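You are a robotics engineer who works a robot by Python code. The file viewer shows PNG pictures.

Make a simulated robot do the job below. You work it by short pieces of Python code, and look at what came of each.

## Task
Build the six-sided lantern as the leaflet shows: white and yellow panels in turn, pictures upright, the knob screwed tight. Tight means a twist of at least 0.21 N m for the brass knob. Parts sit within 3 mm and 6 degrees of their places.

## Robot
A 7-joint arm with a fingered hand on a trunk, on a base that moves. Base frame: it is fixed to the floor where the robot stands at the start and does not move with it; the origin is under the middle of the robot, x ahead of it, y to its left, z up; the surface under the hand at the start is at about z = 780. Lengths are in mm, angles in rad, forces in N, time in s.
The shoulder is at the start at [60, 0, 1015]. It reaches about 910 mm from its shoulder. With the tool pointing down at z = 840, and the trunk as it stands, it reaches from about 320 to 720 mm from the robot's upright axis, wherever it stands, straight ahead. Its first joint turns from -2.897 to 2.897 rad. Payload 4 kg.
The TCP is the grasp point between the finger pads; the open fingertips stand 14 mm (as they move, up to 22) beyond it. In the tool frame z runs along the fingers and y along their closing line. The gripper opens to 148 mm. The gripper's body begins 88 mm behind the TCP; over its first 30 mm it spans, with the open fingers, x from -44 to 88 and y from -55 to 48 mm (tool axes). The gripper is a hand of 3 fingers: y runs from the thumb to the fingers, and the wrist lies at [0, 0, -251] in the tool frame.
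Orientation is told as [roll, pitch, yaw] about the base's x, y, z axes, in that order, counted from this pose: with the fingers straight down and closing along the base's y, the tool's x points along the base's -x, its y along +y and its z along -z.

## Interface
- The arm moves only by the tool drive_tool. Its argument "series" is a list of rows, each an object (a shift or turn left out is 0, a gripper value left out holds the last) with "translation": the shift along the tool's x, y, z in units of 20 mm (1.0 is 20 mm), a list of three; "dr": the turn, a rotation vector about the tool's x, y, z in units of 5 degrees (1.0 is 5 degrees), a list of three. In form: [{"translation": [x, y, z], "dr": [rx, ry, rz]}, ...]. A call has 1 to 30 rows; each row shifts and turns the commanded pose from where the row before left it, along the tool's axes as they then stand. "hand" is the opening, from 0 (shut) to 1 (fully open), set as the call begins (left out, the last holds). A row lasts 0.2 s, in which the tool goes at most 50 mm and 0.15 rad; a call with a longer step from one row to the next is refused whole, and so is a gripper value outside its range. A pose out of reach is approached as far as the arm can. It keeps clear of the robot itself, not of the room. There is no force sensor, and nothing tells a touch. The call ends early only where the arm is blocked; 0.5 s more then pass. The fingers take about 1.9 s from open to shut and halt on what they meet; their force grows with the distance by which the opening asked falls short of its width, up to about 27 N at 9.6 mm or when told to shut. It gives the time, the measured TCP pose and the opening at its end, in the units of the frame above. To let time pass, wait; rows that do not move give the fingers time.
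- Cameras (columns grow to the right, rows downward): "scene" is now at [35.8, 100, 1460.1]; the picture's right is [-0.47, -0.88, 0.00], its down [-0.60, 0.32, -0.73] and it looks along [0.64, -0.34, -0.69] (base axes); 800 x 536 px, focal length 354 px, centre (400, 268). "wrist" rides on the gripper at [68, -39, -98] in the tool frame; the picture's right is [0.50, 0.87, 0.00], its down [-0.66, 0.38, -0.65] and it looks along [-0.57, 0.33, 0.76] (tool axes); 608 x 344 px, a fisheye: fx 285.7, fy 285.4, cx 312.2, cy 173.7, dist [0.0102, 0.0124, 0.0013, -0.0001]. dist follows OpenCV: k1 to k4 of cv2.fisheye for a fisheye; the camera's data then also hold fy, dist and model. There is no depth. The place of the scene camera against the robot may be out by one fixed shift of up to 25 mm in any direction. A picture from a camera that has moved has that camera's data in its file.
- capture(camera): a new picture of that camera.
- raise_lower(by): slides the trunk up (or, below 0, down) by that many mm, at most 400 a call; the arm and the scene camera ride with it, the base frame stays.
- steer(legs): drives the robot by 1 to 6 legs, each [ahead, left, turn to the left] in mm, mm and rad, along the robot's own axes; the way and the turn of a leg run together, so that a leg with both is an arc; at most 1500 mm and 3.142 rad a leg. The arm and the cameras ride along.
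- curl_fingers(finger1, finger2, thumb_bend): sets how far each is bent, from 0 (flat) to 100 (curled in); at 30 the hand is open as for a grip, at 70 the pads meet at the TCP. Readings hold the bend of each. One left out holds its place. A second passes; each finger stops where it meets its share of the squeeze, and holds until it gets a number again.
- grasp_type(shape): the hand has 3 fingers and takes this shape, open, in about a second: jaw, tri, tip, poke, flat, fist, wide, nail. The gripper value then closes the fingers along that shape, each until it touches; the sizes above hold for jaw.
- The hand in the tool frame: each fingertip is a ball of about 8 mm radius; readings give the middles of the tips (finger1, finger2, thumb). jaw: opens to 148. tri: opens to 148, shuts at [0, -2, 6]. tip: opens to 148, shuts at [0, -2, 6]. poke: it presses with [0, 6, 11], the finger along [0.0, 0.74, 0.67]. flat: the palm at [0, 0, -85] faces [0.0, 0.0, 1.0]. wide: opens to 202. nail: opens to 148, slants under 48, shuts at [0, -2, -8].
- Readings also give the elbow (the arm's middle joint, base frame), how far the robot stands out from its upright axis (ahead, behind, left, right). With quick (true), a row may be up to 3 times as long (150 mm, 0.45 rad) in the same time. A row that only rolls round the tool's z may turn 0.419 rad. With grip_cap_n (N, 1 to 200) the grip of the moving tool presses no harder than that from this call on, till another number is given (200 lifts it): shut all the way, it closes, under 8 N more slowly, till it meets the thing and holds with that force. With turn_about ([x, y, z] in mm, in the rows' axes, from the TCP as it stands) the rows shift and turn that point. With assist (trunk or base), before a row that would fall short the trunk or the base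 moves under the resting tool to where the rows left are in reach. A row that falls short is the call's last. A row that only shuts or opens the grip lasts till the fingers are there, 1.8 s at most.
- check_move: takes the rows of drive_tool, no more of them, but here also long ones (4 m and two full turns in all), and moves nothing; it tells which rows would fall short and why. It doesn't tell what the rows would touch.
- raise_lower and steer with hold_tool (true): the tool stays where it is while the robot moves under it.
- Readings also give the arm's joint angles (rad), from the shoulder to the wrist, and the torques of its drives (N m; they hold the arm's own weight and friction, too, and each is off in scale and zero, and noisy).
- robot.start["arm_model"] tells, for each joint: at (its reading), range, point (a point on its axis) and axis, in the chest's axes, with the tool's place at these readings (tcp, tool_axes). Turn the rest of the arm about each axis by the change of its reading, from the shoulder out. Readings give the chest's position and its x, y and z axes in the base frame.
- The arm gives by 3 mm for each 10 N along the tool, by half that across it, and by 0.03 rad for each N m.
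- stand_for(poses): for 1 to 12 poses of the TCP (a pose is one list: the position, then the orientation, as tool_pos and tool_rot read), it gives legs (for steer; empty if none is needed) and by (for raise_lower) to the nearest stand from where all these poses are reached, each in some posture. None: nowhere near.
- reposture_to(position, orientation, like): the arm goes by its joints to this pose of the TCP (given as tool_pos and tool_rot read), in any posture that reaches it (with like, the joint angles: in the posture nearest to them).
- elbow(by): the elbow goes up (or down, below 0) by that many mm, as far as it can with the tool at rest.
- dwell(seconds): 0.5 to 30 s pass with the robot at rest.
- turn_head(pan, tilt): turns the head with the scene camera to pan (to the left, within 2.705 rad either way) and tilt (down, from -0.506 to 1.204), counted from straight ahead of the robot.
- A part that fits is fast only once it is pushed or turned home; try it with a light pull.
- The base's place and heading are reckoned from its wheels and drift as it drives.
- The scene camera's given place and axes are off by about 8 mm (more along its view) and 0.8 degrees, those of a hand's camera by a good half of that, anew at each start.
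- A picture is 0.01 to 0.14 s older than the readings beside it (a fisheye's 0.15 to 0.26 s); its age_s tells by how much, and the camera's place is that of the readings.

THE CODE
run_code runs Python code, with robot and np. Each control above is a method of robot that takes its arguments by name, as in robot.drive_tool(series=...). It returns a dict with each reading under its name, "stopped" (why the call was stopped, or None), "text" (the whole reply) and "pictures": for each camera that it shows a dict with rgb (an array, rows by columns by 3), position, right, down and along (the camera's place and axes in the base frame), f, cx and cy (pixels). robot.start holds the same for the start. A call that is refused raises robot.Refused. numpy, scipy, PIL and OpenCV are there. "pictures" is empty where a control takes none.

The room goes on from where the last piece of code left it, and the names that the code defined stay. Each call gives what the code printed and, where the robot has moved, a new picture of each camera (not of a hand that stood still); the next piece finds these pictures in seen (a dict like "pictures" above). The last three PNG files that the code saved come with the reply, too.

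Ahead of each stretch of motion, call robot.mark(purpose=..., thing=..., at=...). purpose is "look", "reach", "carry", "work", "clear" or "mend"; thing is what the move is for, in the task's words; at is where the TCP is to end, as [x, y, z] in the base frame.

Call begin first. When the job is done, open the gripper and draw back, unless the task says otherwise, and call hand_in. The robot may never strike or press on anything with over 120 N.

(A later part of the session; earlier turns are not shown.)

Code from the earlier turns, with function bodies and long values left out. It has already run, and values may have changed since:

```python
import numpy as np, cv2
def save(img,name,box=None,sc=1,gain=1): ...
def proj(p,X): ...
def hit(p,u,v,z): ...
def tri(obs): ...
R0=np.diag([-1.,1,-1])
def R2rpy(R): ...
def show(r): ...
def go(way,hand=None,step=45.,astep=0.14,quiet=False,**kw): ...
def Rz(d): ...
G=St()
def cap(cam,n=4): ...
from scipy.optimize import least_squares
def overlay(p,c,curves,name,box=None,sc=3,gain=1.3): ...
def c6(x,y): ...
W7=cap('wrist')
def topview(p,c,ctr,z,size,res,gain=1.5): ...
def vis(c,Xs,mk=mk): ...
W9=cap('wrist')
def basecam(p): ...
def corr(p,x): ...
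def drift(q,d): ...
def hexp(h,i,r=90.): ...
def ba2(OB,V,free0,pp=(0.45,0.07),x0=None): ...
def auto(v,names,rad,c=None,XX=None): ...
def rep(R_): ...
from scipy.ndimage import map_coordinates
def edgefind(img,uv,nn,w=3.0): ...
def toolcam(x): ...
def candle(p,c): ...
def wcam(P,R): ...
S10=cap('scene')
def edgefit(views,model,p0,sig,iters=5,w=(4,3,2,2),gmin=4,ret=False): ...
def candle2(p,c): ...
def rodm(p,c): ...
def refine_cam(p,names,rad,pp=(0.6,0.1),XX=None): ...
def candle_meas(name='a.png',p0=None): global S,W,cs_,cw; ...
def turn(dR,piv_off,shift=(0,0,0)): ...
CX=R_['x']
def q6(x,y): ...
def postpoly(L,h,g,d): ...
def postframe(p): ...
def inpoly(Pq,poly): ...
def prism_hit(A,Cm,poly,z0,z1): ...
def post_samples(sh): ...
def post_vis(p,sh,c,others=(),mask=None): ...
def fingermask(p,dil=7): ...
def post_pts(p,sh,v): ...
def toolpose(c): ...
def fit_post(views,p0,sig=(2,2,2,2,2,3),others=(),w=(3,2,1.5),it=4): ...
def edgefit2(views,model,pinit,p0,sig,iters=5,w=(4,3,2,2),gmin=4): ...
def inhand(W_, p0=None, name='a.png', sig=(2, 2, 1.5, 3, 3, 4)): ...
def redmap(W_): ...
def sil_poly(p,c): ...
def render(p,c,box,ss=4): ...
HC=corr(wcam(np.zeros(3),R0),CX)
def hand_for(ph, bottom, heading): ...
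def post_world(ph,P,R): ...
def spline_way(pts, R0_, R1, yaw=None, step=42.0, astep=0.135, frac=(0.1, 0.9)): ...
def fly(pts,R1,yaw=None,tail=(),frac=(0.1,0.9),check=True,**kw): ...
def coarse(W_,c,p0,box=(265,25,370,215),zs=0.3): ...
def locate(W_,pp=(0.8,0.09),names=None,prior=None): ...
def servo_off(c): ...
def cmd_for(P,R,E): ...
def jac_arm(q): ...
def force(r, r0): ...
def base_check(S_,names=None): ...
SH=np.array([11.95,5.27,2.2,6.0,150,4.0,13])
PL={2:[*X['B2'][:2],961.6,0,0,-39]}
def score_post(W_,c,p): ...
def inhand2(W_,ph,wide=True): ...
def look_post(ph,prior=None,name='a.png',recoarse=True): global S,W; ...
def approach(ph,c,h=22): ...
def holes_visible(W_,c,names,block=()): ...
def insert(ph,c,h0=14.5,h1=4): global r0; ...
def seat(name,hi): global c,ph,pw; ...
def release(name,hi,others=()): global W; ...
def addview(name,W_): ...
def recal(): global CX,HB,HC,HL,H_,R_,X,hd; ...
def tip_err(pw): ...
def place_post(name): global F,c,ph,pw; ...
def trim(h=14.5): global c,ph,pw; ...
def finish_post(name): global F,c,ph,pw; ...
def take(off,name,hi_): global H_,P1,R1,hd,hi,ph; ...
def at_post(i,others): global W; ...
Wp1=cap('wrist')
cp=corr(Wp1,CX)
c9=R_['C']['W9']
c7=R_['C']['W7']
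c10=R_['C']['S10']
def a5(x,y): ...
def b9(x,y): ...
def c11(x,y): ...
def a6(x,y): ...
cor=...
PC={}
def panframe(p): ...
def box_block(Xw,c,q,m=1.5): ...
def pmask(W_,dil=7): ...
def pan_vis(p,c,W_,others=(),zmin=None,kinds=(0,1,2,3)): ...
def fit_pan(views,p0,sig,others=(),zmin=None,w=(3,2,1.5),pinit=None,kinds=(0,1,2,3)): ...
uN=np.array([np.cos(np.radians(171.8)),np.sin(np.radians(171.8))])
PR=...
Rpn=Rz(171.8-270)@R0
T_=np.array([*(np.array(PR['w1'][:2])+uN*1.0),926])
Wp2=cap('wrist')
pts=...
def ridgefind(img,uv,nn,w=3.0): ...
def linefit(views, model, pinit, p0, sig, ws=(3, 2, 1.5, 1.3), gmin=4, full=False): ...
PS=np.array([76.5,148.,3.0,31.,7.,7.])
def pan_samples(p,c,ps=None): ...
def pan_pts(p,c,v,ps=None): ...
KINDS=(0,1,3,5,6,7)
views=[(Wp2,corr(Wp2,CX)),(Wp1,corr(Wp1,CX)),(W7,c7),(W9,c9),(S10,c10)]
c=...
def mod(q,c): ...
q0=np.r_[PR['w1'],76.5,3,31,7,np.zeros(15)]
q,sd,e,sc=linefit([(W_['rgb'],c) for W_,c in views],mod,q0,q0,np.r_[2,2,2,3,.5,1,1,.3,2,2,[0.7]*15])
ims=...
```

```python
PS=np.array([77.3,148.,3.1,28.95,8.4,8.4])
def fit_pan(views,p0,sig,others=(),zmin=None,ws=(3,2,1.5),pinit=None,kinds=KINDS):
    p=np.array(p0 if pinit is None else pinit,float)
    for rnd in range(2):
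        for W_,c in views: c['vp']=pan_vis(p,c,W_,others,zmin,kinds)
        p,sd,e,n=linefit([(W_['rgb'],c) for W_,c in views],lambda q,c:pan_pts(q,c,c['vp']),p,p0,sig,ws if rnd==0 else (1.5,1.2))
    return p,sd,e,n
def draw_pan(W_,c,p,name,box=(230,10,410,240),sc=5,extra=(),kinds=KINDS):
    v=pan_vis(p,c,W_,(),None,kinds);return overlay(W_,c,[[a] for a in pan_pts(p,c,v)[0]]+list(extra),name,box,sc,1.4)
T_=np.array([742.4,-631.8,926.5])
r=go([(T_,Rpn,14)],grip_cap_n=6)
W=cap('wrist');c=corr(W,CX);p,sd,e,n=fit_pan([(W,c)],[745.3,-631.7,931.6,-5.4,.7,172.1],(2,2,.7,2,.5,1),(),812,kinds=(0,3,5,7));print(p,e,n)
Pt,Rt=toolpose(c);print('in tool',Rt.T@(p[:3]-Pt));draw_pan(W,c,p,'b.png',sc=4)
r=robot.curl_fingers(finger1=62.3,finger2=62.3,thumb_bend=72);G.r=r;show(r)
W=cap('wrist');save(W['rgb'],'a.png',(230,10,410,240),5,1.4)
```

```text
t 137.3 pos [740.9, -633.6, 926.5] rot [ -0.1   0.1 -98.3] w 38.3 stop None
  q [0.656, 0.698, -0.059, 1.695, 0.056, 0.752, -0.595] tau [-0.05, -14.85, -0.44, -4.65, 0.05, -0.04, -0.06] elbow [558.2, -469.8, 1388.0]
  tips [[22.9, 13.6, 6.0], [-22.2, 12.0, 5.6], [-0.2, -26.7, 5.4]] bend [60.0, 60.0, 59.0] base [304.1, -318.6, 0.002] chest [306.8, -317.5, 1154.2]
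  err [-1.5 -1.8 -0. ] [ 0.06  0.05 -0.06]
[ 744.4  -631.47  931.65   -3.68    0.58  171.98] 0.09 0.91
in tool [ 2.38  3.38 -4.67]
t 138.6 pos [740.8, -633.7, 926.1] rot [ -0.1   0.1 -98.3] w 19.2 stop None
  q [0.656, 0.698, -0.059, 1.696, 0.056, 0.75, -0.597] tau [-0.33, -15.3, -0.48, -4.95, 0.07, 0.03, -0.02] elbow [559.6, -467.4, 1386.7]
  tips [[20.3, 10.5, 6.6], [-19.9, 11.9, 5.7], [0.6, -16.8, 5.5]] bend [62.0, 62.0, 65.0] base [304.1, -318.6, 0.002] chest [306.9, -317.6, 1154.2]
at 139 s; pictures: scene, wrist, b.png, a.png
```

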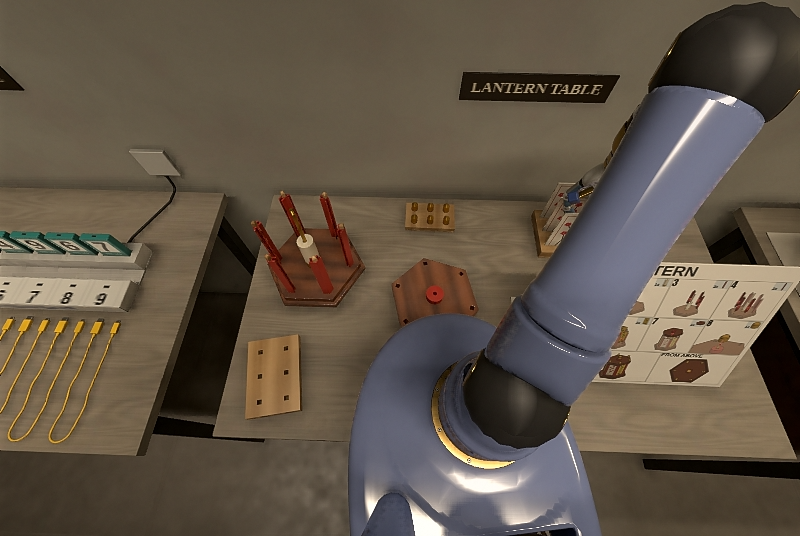

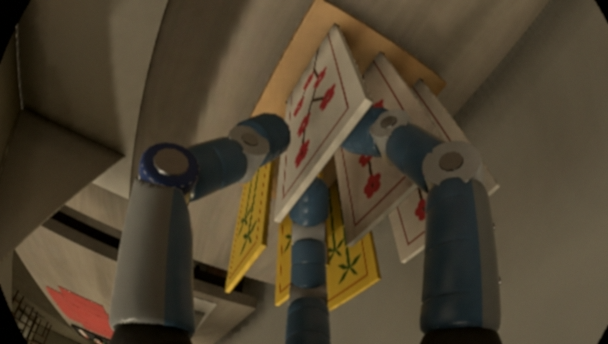

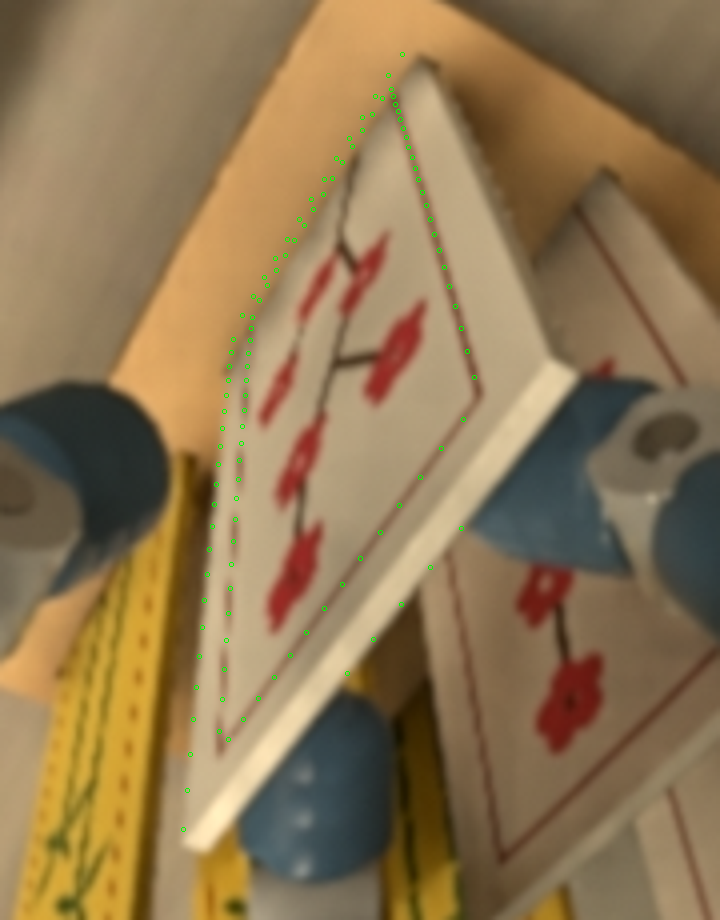

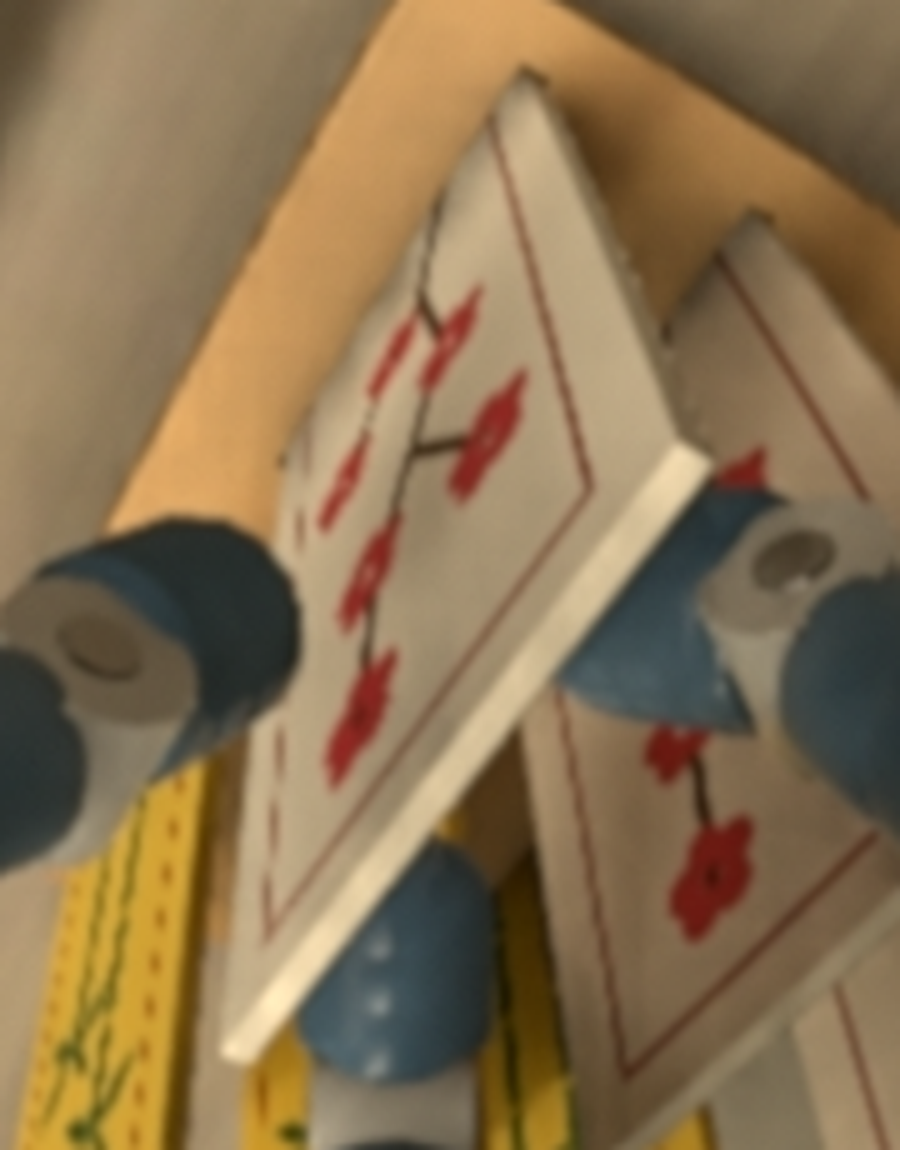

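```python
r=robot.dwell(seconds=1.0);G.r=r;show(r)
W=cap('wrist');save(W['rgb'],'a.png',(230,10,410,240),5,1.4)
```

```text
t 139.6 pos [740.8, -633.7, 926.1] rot [ -0.1   0.1 -98.3] w 11.7 stop None
  q [0.656, 0.698, -0.059, 1.696, 0.056, 0.75, -0.597] tau [-0.25, -15.35, -0.44, -4.91, 0.07, -0.02, -0.01] elbow [559.6, -467.4, 1386.7]
  tips [[19.5, 11.7, 5.6], [-19.9, 11.9, 5.7], [0.5, -5.8, 4.2]] bend [62.0, 62.0, 70.0] base [304.1, -318.6, 0.002] chest [306.9, -317.6, 1154.2]
at 140 s; pictures: scene, wrist, a.png
```

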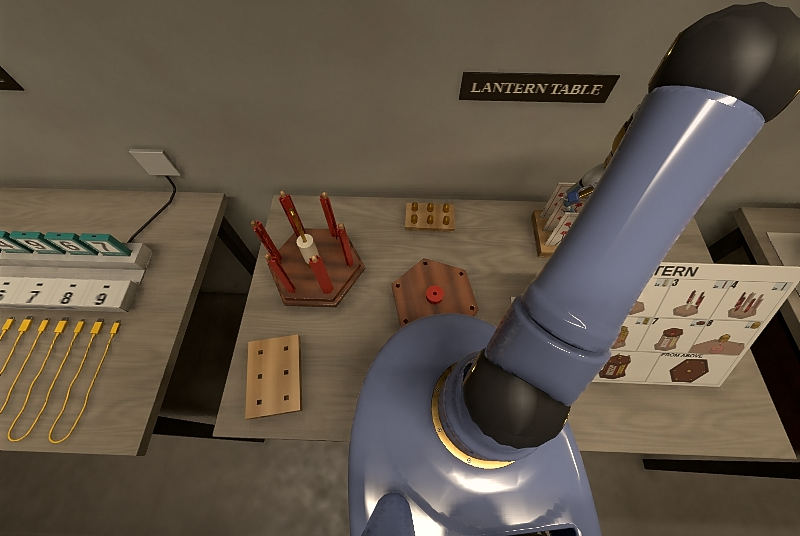

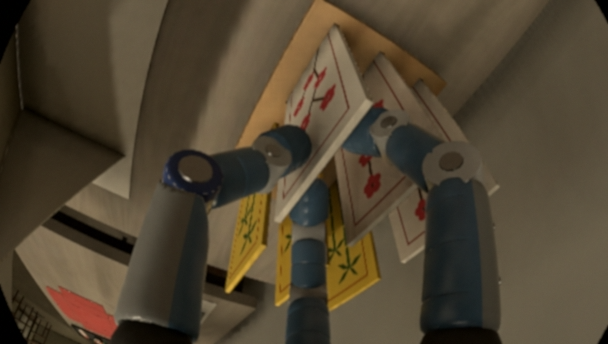

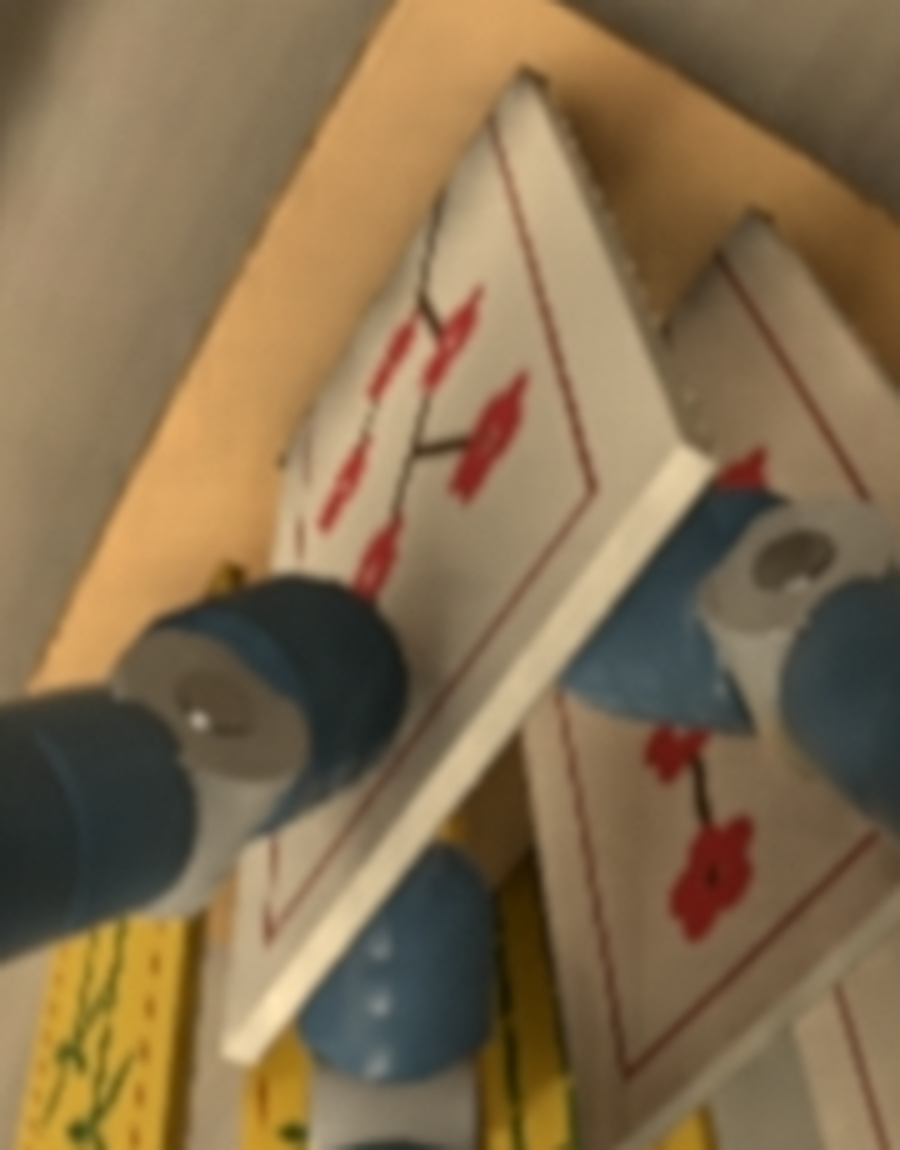

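```python
robot.mark(purpose='carry',thing='white panel 1',at=[672,-7,955])
r=go([(G.P+[0,0,40],None,10)])
Wq=cap('wrist');Wq['stand']=2
def pan_multi(W_,c,p0,sig,starts,kinds=KINDS):
    best=None
    for d in starts:
        try: p,sd,e,n=fit_pan([(W_,c)],p0,sig,pinit=np.array(p0)+d,kinds=kinds)
        except Exception as ex: continue
        if best is None or n-e*0.3>best[3]-best[2]*0.3: best=(p,sd,e,n)
    return best
Q0=np.array([-2.4,3,5,0,0,-90.])
p,sd,e,n=pan_multi(Wq,HC,Q0,(2,2,1,3,6,3),[np.array([0,0,0,0,k,0.]) for k in (-12,-8,-4,0,4,8,12)],(0,3,5,7));print(p,sd,e,n)
draw_pan(Wq,HC,p,'a.png',sc=5);save(Wq['rgb'],'b.png',(265,10,365,125),10,1.4)
```

```text
t 140.8 pos [742.1, -632.1, 966.0] rot [ -0.1   0.1 -98.3] w 10.8 stop None
  q [0.651, 0.623, -0.065, 1.684, 0.049, 0.836, -0.59] tau [-0.17, -14.53, -0.53, -5.47, 0.05, 0.1, -0.02] elbow [544.9, -456.6, 1404.2]
  tips [[20.0, 11.3, 5.8], [-20.3, 10.6, 6.9], [-0.2, -5.1, 4.8]] bend [62.0, 62.0, 70.0] base [304.1, -318.6, 0.002] chest [306.9, -317.6, 1154.2]
  err [-0.3 -0.3 -0.5] [ 0.06  0.05 -0.06]
[ -2.84   3.3    4.72   0.03  -5.47 -90.65] [0.28 0.21 0.53 0.51 0.37 0.18] 0.09 0.77
at 141 s; pictures: scene, wrist, a.png, b.png
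```

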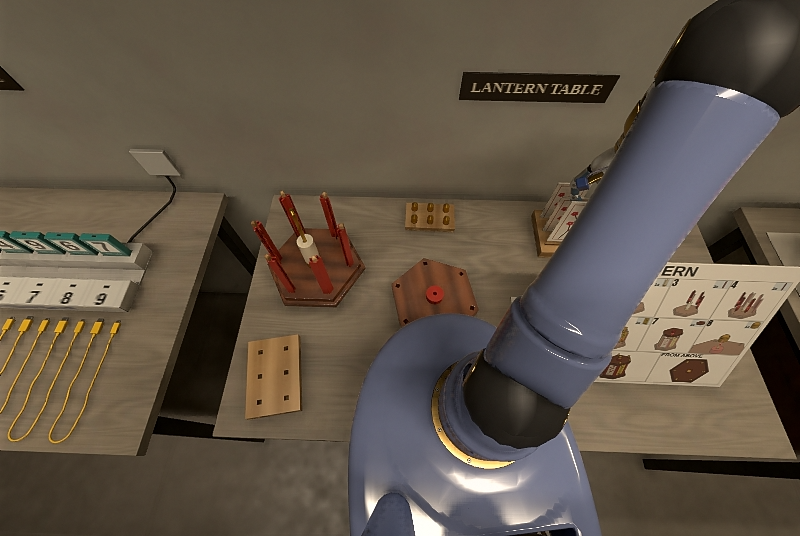

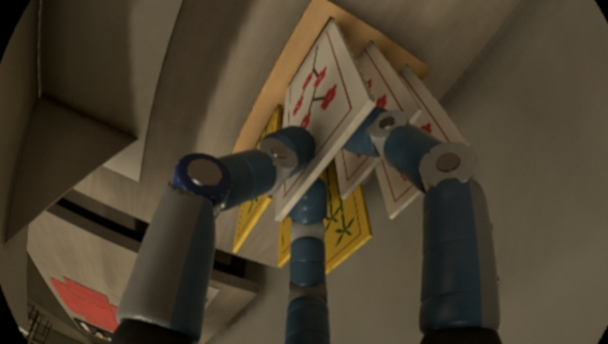

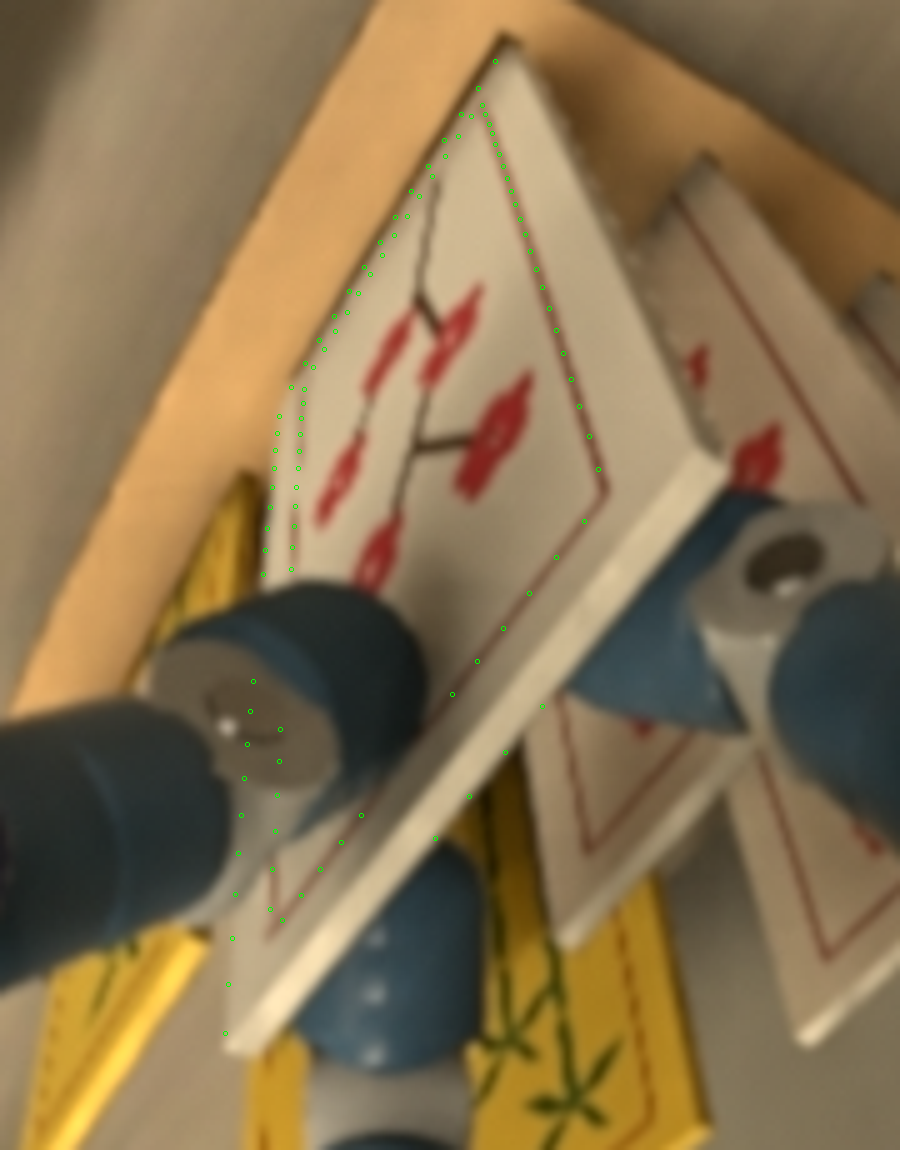

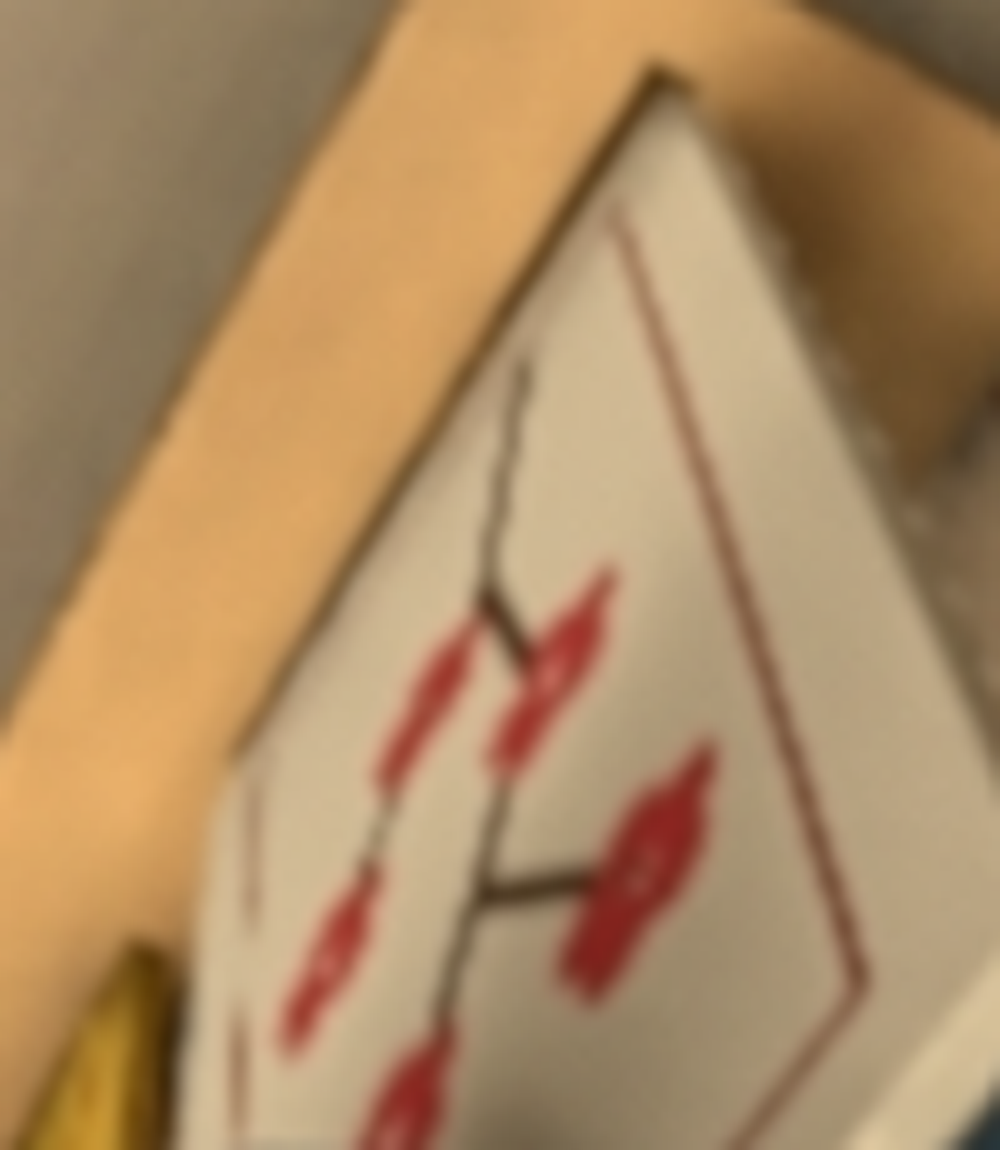

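```python
import inspect
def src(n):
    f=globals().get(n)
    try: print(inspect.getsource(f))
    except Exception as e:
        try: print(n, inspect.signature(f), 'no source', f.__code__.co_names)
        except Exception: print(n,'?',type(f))
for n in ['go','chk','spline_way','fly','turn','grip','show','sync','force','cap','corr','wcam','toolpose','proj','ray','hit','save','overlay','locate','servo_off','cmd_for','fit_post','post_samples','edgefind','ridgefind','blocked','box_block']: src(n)
print(SH,PL,CX,KINDS)
```

```text
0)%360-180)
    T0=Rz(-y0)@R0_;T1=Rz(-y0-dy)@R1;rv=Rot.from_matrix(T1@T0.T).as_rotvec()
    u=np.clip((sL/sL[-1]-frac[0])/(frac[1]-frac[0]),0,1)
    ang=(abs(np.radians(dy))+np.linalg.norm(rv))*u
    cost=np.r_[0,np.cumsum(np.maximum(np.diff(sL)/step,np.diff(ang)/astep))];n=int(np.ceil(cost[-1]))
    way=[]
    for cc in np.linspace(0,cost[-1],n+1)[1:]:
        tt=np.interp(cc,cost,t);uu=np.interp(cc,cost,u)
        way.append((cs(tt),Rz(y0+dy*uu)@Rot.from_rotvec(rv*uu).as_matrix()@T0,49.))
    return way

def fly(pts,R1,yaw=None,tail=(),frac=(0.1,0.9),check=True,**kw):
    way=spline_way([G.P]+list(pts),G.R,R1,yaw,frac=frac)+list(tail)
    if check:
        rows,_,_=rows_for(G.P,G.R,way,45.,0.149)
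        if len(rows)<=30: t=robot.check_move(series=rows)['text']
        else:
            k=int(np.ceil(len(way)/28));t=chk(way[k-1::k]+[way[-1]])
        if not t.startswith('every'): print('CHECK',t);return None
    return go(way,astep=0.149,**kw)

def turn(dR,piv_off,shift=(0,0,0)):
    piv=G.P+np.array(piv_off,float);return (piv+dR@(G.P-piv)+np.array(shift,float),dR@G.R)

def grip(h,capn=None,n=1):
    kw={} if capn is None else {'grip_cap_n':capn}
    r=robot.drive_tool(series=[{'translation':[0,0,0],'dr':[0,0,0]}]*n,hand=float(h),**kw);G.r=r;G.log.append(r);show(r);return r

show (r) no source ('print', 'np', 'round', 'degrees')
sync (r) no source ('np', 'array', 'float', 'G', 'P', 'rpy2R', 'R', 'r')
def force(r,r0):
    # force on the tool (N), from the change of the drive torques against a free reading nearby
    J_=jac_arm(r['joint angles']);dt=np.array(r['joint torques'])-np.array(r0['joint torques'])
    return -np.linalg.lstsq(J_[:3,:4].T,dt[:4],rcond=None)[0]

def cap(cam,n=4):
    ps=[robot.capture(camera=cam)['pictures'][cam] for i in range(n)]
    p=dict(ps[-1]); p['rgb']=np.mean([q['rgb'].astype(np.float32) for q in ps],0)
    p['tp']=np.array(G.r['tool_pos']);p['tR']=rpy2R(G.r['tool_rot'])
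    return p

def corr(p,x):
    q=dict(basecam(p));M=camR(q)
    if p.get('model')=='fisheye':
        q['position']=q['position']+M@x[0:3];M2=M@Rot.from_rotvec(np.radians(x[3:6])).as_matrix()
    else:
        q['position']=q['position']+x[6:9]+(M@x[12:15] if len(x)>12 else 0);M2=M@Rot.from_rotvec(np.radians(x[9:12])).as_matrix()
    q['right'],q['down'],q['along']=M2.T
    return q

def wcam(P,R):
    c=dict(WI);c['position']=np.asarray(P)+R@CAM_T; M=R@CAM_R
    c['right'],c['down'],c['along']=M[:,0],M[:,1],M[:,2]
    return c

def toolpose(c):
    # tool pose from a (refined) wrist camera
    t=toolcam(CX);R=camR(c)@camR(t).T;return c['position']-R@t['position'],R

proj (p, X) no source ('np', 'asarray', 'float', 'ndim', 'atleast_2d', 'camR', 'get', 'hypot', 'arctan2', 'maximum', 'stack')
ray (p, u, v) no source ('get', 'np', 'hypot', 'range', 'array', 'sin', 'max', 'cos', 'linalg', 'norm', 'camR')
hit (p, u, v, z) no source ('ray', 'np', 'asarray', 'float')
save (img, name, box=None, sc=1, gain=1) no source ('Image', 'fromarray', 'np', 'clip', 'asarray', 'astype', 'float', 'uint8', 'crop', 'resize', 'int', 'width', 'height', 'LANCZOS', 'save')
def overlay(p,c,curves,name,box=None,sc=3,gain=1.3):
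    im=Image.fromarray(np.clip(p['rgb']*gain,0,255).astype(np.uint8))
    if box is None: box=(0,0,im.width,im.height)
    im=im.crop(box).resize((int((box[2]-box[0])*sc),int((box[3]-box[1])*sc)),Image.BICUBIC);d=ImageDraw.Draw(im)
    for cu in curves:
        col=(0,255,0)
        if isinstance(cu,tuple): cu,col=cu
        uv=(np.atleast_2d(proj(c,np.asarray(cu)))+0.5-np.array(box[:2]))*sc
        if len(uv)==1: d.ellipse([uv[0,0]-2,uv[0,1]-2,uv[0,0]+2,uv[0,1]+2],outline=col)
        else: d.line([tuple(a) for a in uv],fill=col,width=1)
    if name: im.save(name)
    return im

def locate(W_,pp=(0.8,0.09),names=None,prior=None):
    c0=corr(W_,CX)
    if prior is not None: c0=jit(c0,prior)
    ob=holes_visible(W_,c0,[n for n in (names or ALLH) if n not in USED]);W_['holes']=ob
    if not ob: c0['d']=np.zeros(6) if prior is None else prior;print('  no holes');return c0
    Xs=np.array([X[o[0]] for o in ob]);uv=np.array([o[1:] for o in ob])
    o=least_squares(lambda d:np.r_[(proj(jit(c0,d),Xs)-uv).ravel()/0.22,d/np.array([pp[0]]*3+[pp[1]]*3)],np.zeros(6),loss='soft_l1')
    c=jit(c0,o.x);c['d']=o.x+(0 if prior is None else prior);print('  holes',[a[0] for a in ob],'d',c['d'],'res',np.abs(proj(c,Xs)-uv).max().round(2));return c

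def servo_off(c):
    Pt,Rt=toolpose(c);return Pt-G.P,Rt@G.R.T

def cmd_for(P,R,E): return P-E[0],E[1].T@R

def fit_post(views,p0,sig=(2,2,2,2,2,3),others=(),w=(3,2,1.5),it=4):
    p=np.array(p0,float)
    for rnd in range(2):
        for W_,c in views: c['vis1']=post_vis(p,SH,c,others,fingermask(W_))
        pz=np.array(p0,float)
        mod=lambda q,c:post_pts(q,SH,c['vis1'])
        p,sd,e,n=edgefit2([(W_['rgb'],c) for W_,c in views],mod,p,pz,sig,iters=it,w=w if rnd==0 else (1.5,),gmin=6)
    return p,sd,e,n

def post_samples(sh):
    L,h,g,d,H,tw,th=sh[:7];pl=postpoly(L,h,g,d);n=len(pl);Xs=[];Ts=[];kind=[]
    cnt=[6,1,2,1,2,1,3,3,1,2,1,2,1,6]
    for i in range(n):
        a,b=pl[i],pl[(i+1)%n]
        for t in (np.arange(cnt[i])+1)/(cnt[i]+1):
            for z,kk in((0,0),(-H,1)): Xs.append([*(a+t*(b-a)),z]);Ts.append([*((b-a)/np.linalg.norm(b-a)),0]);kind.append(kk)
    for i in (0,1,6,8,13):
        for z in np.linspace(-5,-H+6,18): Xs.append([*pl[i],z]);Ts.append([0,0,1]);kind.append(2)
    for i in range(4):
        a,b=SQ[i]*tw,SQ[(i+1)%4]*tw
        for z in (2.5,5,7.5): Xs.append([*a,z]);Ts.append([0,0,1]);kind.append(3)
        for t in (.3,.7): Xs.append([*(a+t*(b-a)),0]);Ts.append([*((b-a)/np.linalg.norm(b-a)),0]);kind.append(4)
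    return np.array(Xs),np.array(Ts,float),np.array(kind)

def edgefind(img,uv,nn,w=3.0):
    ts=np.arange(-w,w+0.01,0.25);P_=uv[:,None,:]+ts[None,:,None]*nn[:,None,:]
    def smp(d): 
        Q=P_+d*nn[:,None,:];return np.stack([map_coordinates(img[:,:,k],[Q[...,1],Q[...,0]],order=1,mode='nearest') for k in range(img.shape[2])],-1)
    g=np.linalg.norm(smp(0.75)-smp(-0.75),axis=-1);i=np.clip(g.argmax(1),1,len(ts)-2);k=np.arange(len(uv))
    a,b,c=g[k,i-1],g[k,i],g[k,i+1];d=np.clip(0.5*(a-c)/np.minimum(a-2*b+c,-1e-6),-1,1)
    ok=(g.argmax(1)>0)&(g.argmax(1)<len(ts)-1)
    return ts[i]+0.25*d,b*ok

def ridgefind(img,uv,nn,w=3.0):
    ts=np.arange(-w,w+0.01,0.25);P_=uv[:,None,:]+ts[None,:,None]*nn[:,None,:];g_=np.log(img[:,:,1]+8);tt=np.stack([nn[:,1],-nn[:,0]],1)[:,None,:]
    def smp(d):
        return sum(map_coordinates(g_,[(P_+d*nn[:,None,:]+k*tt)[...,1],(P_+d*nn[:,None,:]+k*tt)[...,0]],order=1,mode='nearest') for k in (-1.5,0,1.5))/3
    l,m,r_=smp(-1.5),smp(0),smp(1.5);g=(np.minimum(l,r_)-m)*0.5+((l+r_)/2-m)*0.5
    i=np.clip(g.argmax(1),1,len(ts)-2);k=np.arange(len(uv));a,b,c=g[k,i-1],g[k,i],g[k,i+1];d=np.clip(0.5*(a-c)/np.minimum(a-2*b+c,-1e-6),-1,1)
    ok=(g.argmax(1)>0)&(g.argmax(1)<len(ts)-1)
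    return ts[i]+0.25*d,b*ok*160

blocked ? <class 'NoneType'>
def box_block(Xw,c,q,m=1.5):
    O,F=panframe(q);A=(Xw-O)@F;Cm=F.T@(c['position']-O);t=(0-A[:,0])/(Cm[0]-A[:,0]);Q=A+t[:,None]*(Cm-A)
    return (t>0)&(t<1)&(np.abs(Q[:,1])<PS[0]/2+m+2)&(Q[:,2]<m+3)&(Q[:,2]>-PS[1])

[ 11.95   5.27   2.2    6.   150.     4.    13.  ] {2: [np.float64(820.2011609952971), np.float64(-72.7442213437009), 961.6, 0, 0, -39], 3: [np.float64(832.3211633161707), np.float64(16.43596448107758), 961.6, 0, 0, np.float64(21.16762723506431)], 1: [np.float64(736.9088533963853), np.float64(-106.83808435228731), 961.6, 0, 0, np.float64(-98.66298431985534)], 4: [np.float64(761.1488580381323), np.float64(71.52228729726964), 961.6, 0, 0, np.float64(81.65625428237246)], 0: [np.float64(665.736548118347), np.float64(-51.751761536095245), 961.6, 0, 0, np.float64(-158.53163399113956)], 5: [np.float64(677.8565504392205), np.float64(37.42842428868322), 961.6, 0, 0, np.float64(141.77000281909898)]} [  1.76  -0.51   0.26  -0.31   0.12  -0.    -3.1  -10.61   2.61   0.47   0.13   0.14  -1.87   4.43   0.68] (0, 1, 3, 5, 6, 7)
at 141 s; pictures: none, as the robot has not moved
```

```python
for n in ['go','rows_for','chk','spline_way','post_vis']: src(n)
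print(G.P,R2rpy(G.R),p)
W0=cap('wrist',4);S0=cap('scene',2);save(W0['rgb'],'w.png',None,2,1.3);save(S0['rgb'],'s.png',None,1.5,1.2)
print(G.r['text'])
```

```text
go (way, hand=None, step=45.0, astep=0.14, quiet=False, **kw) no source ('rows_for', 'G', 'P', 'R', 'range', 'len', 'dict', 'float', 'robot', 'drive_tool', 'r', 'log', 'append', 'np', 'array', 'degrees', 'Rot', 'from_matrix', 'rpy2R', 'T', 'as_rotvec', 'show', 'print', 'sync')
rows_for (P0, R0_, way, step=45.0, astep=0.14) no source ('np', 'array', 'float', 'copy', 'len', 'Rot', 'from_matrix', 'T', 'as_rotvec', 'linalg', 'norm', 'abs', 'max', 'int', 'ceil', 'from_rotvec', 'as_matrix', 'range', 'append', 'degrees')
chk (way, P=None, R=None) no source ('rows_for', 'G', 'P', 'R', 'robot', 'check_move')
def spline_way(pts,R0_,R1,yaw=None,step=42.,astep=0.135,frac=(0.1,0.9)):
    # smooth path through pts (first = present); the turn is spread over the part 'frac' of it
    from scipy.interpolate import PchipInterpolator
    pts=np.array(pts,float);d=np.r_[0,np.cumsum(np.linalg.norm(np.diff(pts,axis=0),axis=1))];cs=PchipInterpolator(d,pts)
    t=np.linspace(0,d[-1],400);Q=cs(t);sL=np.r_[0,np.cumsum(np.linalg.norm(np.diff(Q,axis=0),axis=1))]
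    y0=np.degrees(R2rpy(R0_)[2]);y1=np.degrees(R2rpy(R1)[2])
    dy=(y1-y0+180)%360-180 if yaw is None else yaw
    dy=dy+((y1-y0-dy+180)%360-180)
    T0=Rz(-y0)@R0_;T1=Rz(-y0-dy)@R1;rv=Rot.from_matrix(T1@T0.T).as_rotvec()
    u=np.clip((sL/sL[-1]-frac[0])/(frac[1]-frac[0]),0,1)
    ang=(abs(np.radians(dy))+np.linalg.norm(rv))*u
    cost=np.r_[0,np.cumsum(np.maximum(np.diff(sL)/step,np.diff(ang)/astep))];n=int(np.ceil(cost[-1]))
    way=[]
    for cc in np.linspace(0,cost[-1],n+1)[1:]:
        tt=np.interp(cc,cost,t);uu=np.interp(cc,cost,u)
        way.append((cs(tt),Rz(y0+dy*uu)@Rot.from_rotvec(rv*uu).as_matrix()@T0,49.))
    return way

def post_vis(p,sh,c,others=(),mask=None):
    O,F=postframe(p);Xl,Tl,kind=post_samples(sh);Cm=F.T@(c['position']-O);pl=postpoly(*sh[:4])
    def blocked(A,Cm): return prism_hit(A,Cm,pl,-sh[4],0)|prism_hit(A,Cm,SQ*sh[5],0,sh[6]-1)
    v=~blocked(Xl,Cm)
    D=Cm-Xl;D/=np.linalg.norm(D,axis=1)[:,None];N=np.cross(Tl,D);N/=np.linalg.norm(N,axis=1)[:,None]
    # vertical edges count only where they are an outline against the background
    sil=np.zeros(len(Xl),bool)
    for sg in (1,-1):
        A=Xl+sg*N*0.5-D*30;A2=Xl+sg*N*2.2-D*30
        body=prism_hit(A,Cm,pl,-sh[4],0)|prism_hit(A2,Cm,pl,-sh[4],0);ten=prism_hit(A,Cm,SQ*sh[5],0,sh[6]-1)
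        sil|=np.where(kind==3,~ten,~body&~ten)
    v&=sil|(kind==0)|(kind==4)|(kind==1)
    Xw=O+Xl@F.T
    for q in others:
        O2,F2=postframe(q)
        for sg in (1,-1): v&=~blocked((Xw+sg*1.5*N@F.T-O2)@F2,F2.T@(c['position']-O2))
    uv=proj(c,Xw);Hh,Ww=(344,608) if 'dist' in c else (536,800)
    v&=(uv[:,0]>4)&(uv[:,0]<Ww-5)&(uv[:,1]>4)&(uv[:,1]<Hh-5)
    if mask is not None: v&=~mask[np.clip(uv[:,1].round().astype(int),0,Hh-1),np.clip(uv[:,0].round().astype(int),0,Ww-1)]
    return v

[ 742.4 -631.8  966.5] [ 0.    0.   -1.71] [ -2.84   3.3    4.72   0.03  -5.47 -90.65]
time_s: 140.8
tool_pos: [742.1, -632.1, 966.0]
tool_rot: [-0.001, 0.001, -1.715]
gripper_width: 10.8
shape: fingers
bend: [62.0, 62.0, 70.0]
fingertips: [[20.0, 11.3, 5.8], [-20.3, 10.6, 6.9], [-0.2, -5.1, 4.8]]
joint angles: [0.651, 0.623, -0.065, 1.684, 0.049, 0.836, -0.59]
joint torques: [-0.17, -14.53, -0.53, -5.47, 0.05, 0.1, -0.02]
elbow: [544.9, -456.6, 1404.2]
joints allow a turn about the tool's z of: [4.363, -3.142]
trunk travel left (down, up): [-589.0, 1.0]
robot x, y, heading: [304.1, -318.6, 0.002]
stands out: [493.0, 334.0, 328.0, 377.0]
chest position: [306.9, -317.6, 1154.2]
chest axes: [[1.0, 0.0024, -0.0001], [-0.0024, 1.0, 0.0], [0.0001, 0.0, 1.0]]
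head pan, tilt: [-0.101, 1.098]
at 141 s; pictures: w.png, s.png
```

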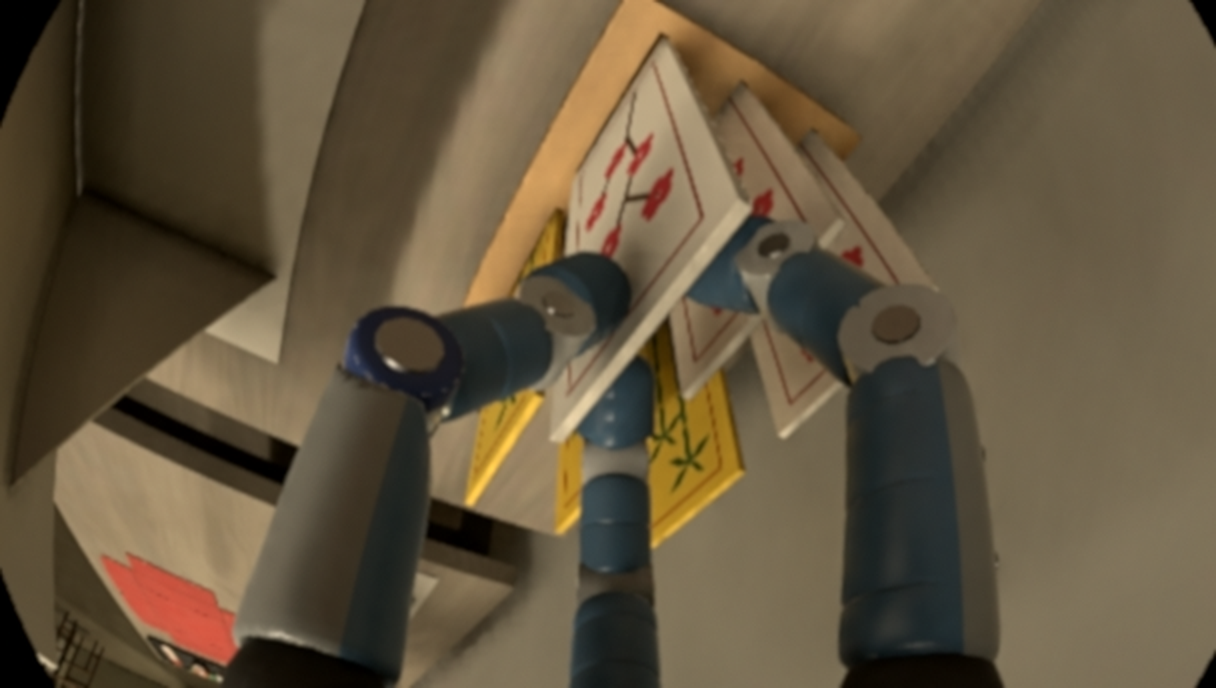

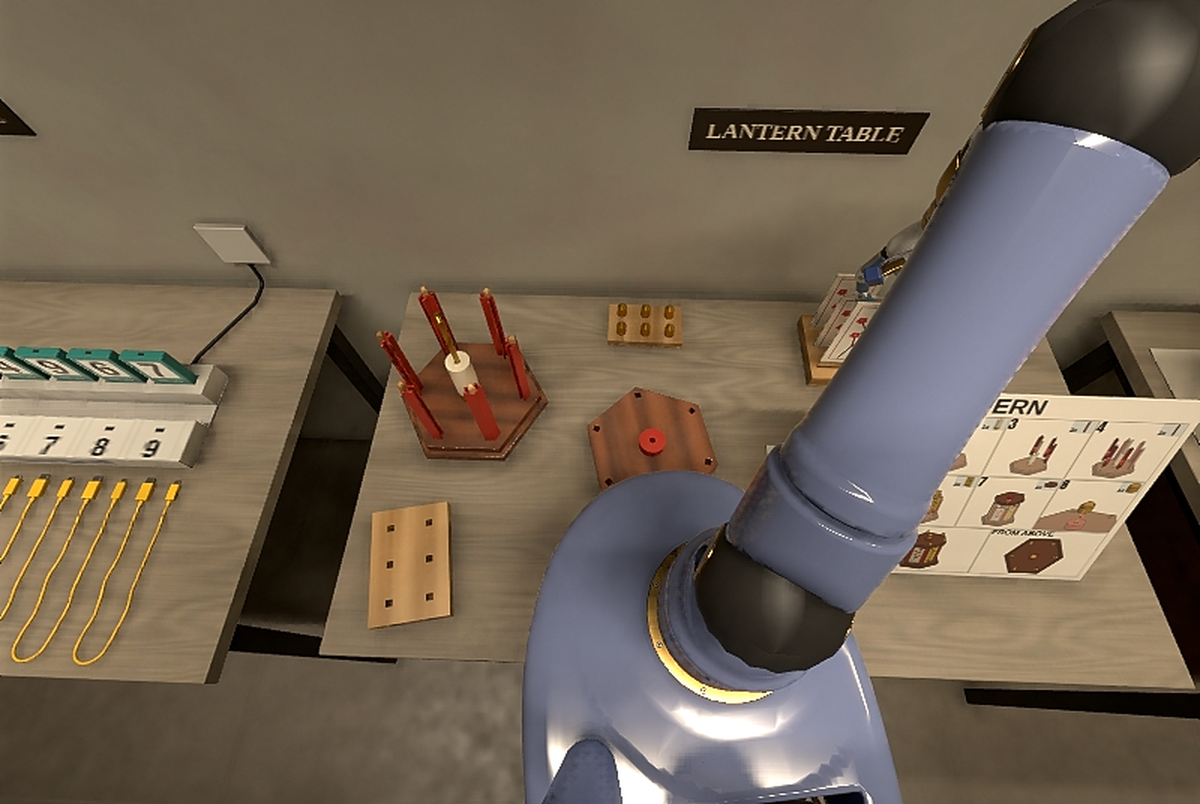

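```python
def hand_for_pan(ph,bottom,heading,tilt=(0,0)):
    Oh,Fh=panframe(ph);Ow,Fw=panframe([bottom[0]-tilt[0],bottom[1]-tilt[1],bottom[2]+PS[1],tilt[0],tilt[1],heading]);Q=Fw@Fh.T
    return Ow-Q@Oh,Q@R0
def pan_world(ph,P,R):
    Oh,Fh=panframe(ph);Q=R@R0.T;O=P+Q@Oh;F=Q@Fh;d=-F[:,2]*PS[1]
    return np.array([*O,d[0],d[1],np.degrees(np.arctan2(F[1,0],F[0,0]))])
def slot(k,posts=None):
    posts=posts or PL;a=np.array(posts[k][:2],float);b=np.array(posts[(k+1)%6][:2],float);d=b-a
    return (a+b)/2,np.degrees(np.arctan2(-d[0],d[1])),np.linalg.norm(d)
print([slot(k) for k in range(6)])
ph=np.array(p,float)
m,hd,L=slot(5);Ph,Rh=hand_for_pan(ph,[*m,981],hd);print(Ph,np.degrees(R2rpy(Rh)))
robot.mark(purpose='carry',thing='white panel 1',at=[float(Ph[0]),float(Ph[1]),955.])
r=fly([(741,-615,1015),(722,-450,1095),(690,-200,1143),(Ph[0],Ph[1]-12,1143)],Rh,tail=[(Ph+[0,0,10],Rh),(Ph,Rh)])
W1=cap('wrist',4);W1['stand']=2;S1=cap('scene',2);S1['stand']=2
save(W1['rgb'],'w.png',(200,0,440,240),4,1.4)
```

```text
[(array([701.32, -79.29]), np.float64(-127.73934677636913), np.float64(90.00000000000007)), (array([778.56, -89.79]), np.float64(-67.73934677636915), np.float64(89.99999999999994)), (array([826.26, -28.15]), np.float64(-7.739346776369209), np.float64(90.0)), (array([796.74,  43.98]), np.float64(52.260653223630875), np.float64(90.00000000000007)), (array([719.5 ,  54.48]), np.float64(112.26065322363087), np.float64(89.99999999999994)), (array([671.8 ,  -7.16]), np.float64(172.26065322363078), np.float64(90.0))]
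[ 668.35   -9.6  1124.17] [  2.12   0.01 -97.09]
t 145.1 pos [668.3, -9.5, 1125.4] rot [  1.9   0.1 -97.2] w 10.4 stop None
  q [-0.344, 0.274, 0.555, 1.745, -0.19, 1.148, 1.087] tau [0.15, -10.71, 1.14, -5.88, 0.13, -0.13, -0.06] elbow [475.0, -258.4, 1468.3]
  tips [[20.0, 11.3, 5.8], [-20.3, 10.6, 6.9], [-0.2, -5.1, 4.8]] bend [62.0, 62.0, 70.0] base [304.1, -318.6, 0.002] chest [306.8, -317.4, 1154.2]
  err [-0.05  0.1   1.23] [ 0.12  0.15 -0.14]
at 145 s; pictures: scene, wrist, w.png
```

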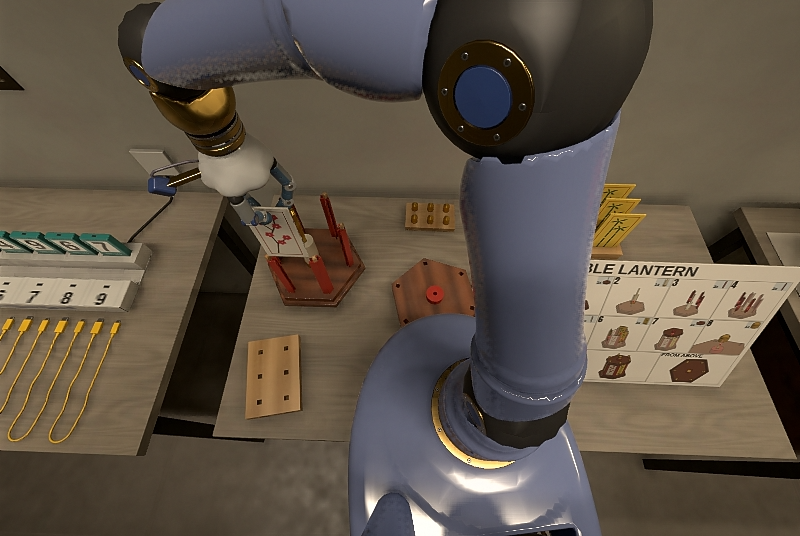

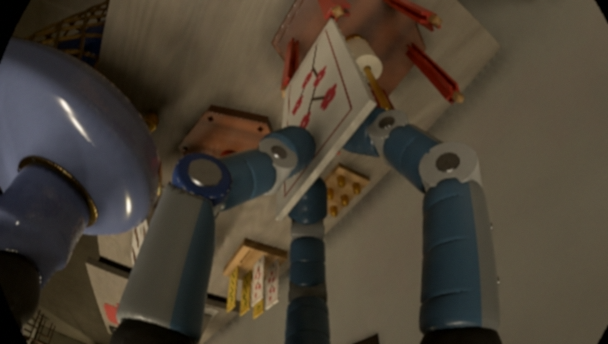

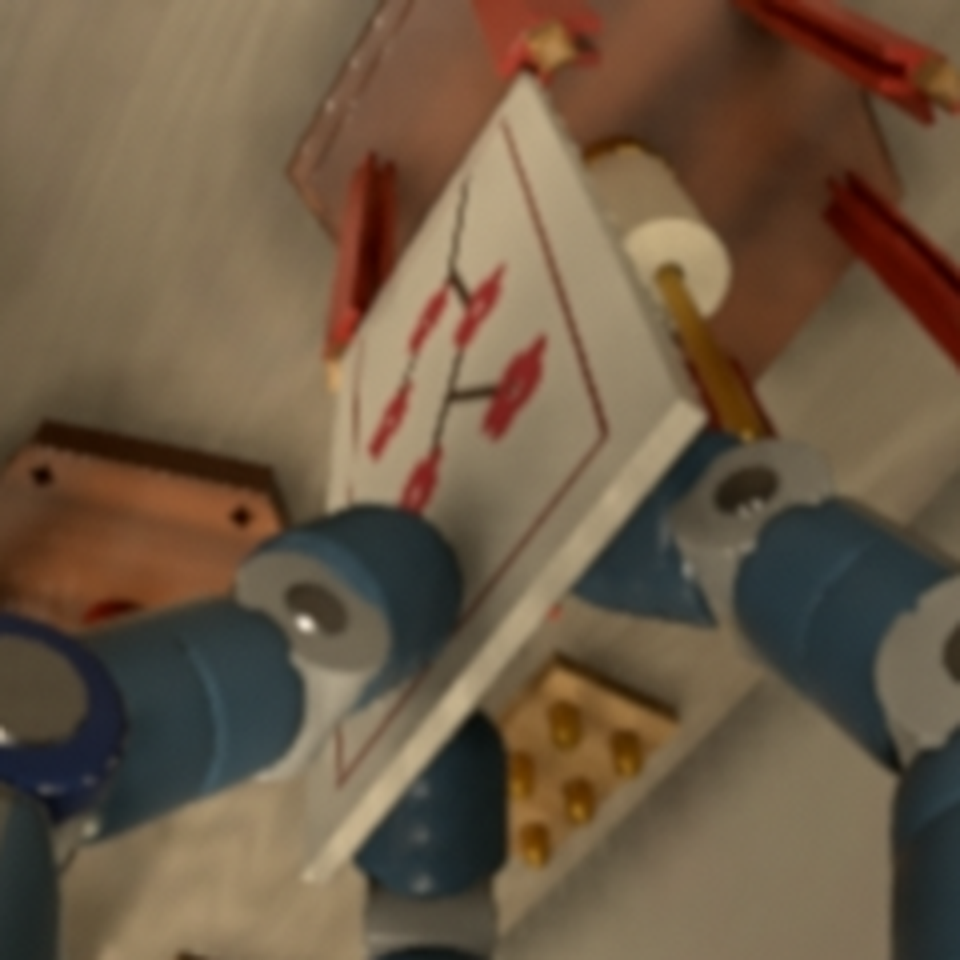

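```python
def post_vis2(pp,c,W_,pans=(),others=()):
    v=post_vis(pp,SH,c,others,pmask(W_));O,F=postframe(pp);Xl,Tl,k=post_samples(SH);Xw=O+Xl@F.T
    for q in pans: v&=~pan_block(Xw,c,q)
    return v
def pan_block(Xw,c,q,m=1.2):
    # is the sight line from the camera to these points cut by the panel (with a margin)?
    O,F=panframe(q);A=(Xw-O)@F;Cm=F.T@(c['position']-O);D=Cm-A
    lo=np.array([-PS[2]/2-m,-PS[0]/2-m,-PS[1]-m]);hi=np.array([PS[2]/2+m,PS[0]/2+m,m])
    with np.errstate(divide='ignore',invalid='ignore'):
        t0=(lo-A)/D;t1=(hi-A)/D
    tn=np.minimum(t0,t1).max(1);tf=np.maximum(t0,t1).min(1)
    return (tf>np.maximum(tn,0))&(tn<1)
c1=corr(W1,CX);Pt,Rt=toolpose(c1);print(Pt,np.degrees(R2rpy(Rt)))
pw0=pan_world(ph,Pt,Rt);print(pw0)
pw,sd,e,n=fit_pan([(W1,c1)],pw0,[1.5,1.5,1.5,3,3,2],kinds=(0,1,3,5,7));print(pw,sd,e,n)
ex=[]
for k in range(6):
    v=post_vis2(PL[k],c1,W1,[pw],[PL[j] for j in range(6) if j!=k]);ex+=[([a],(0,255,255)) for a in post_pts(PL[k],SH,v)[0]]
draw_pan(W1,c1,pw,'o.png',(260,0,480,150),6,ex,kinds=(0,1,3,5,7));None
```

```text
[ 667.63   -9.89 1125.61] [  2.01   0.13 -97.21]
[ 671.09   -7.47 1130.45   -0.22    0.35  172.14]
[ 671.5    -7.82 1129.63   -1.6     1.07  171.97] [0.21 0.3  0.54 0.17 0.29 0.13] 0.09 0.82
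at 145 s; pictures: o.png
```

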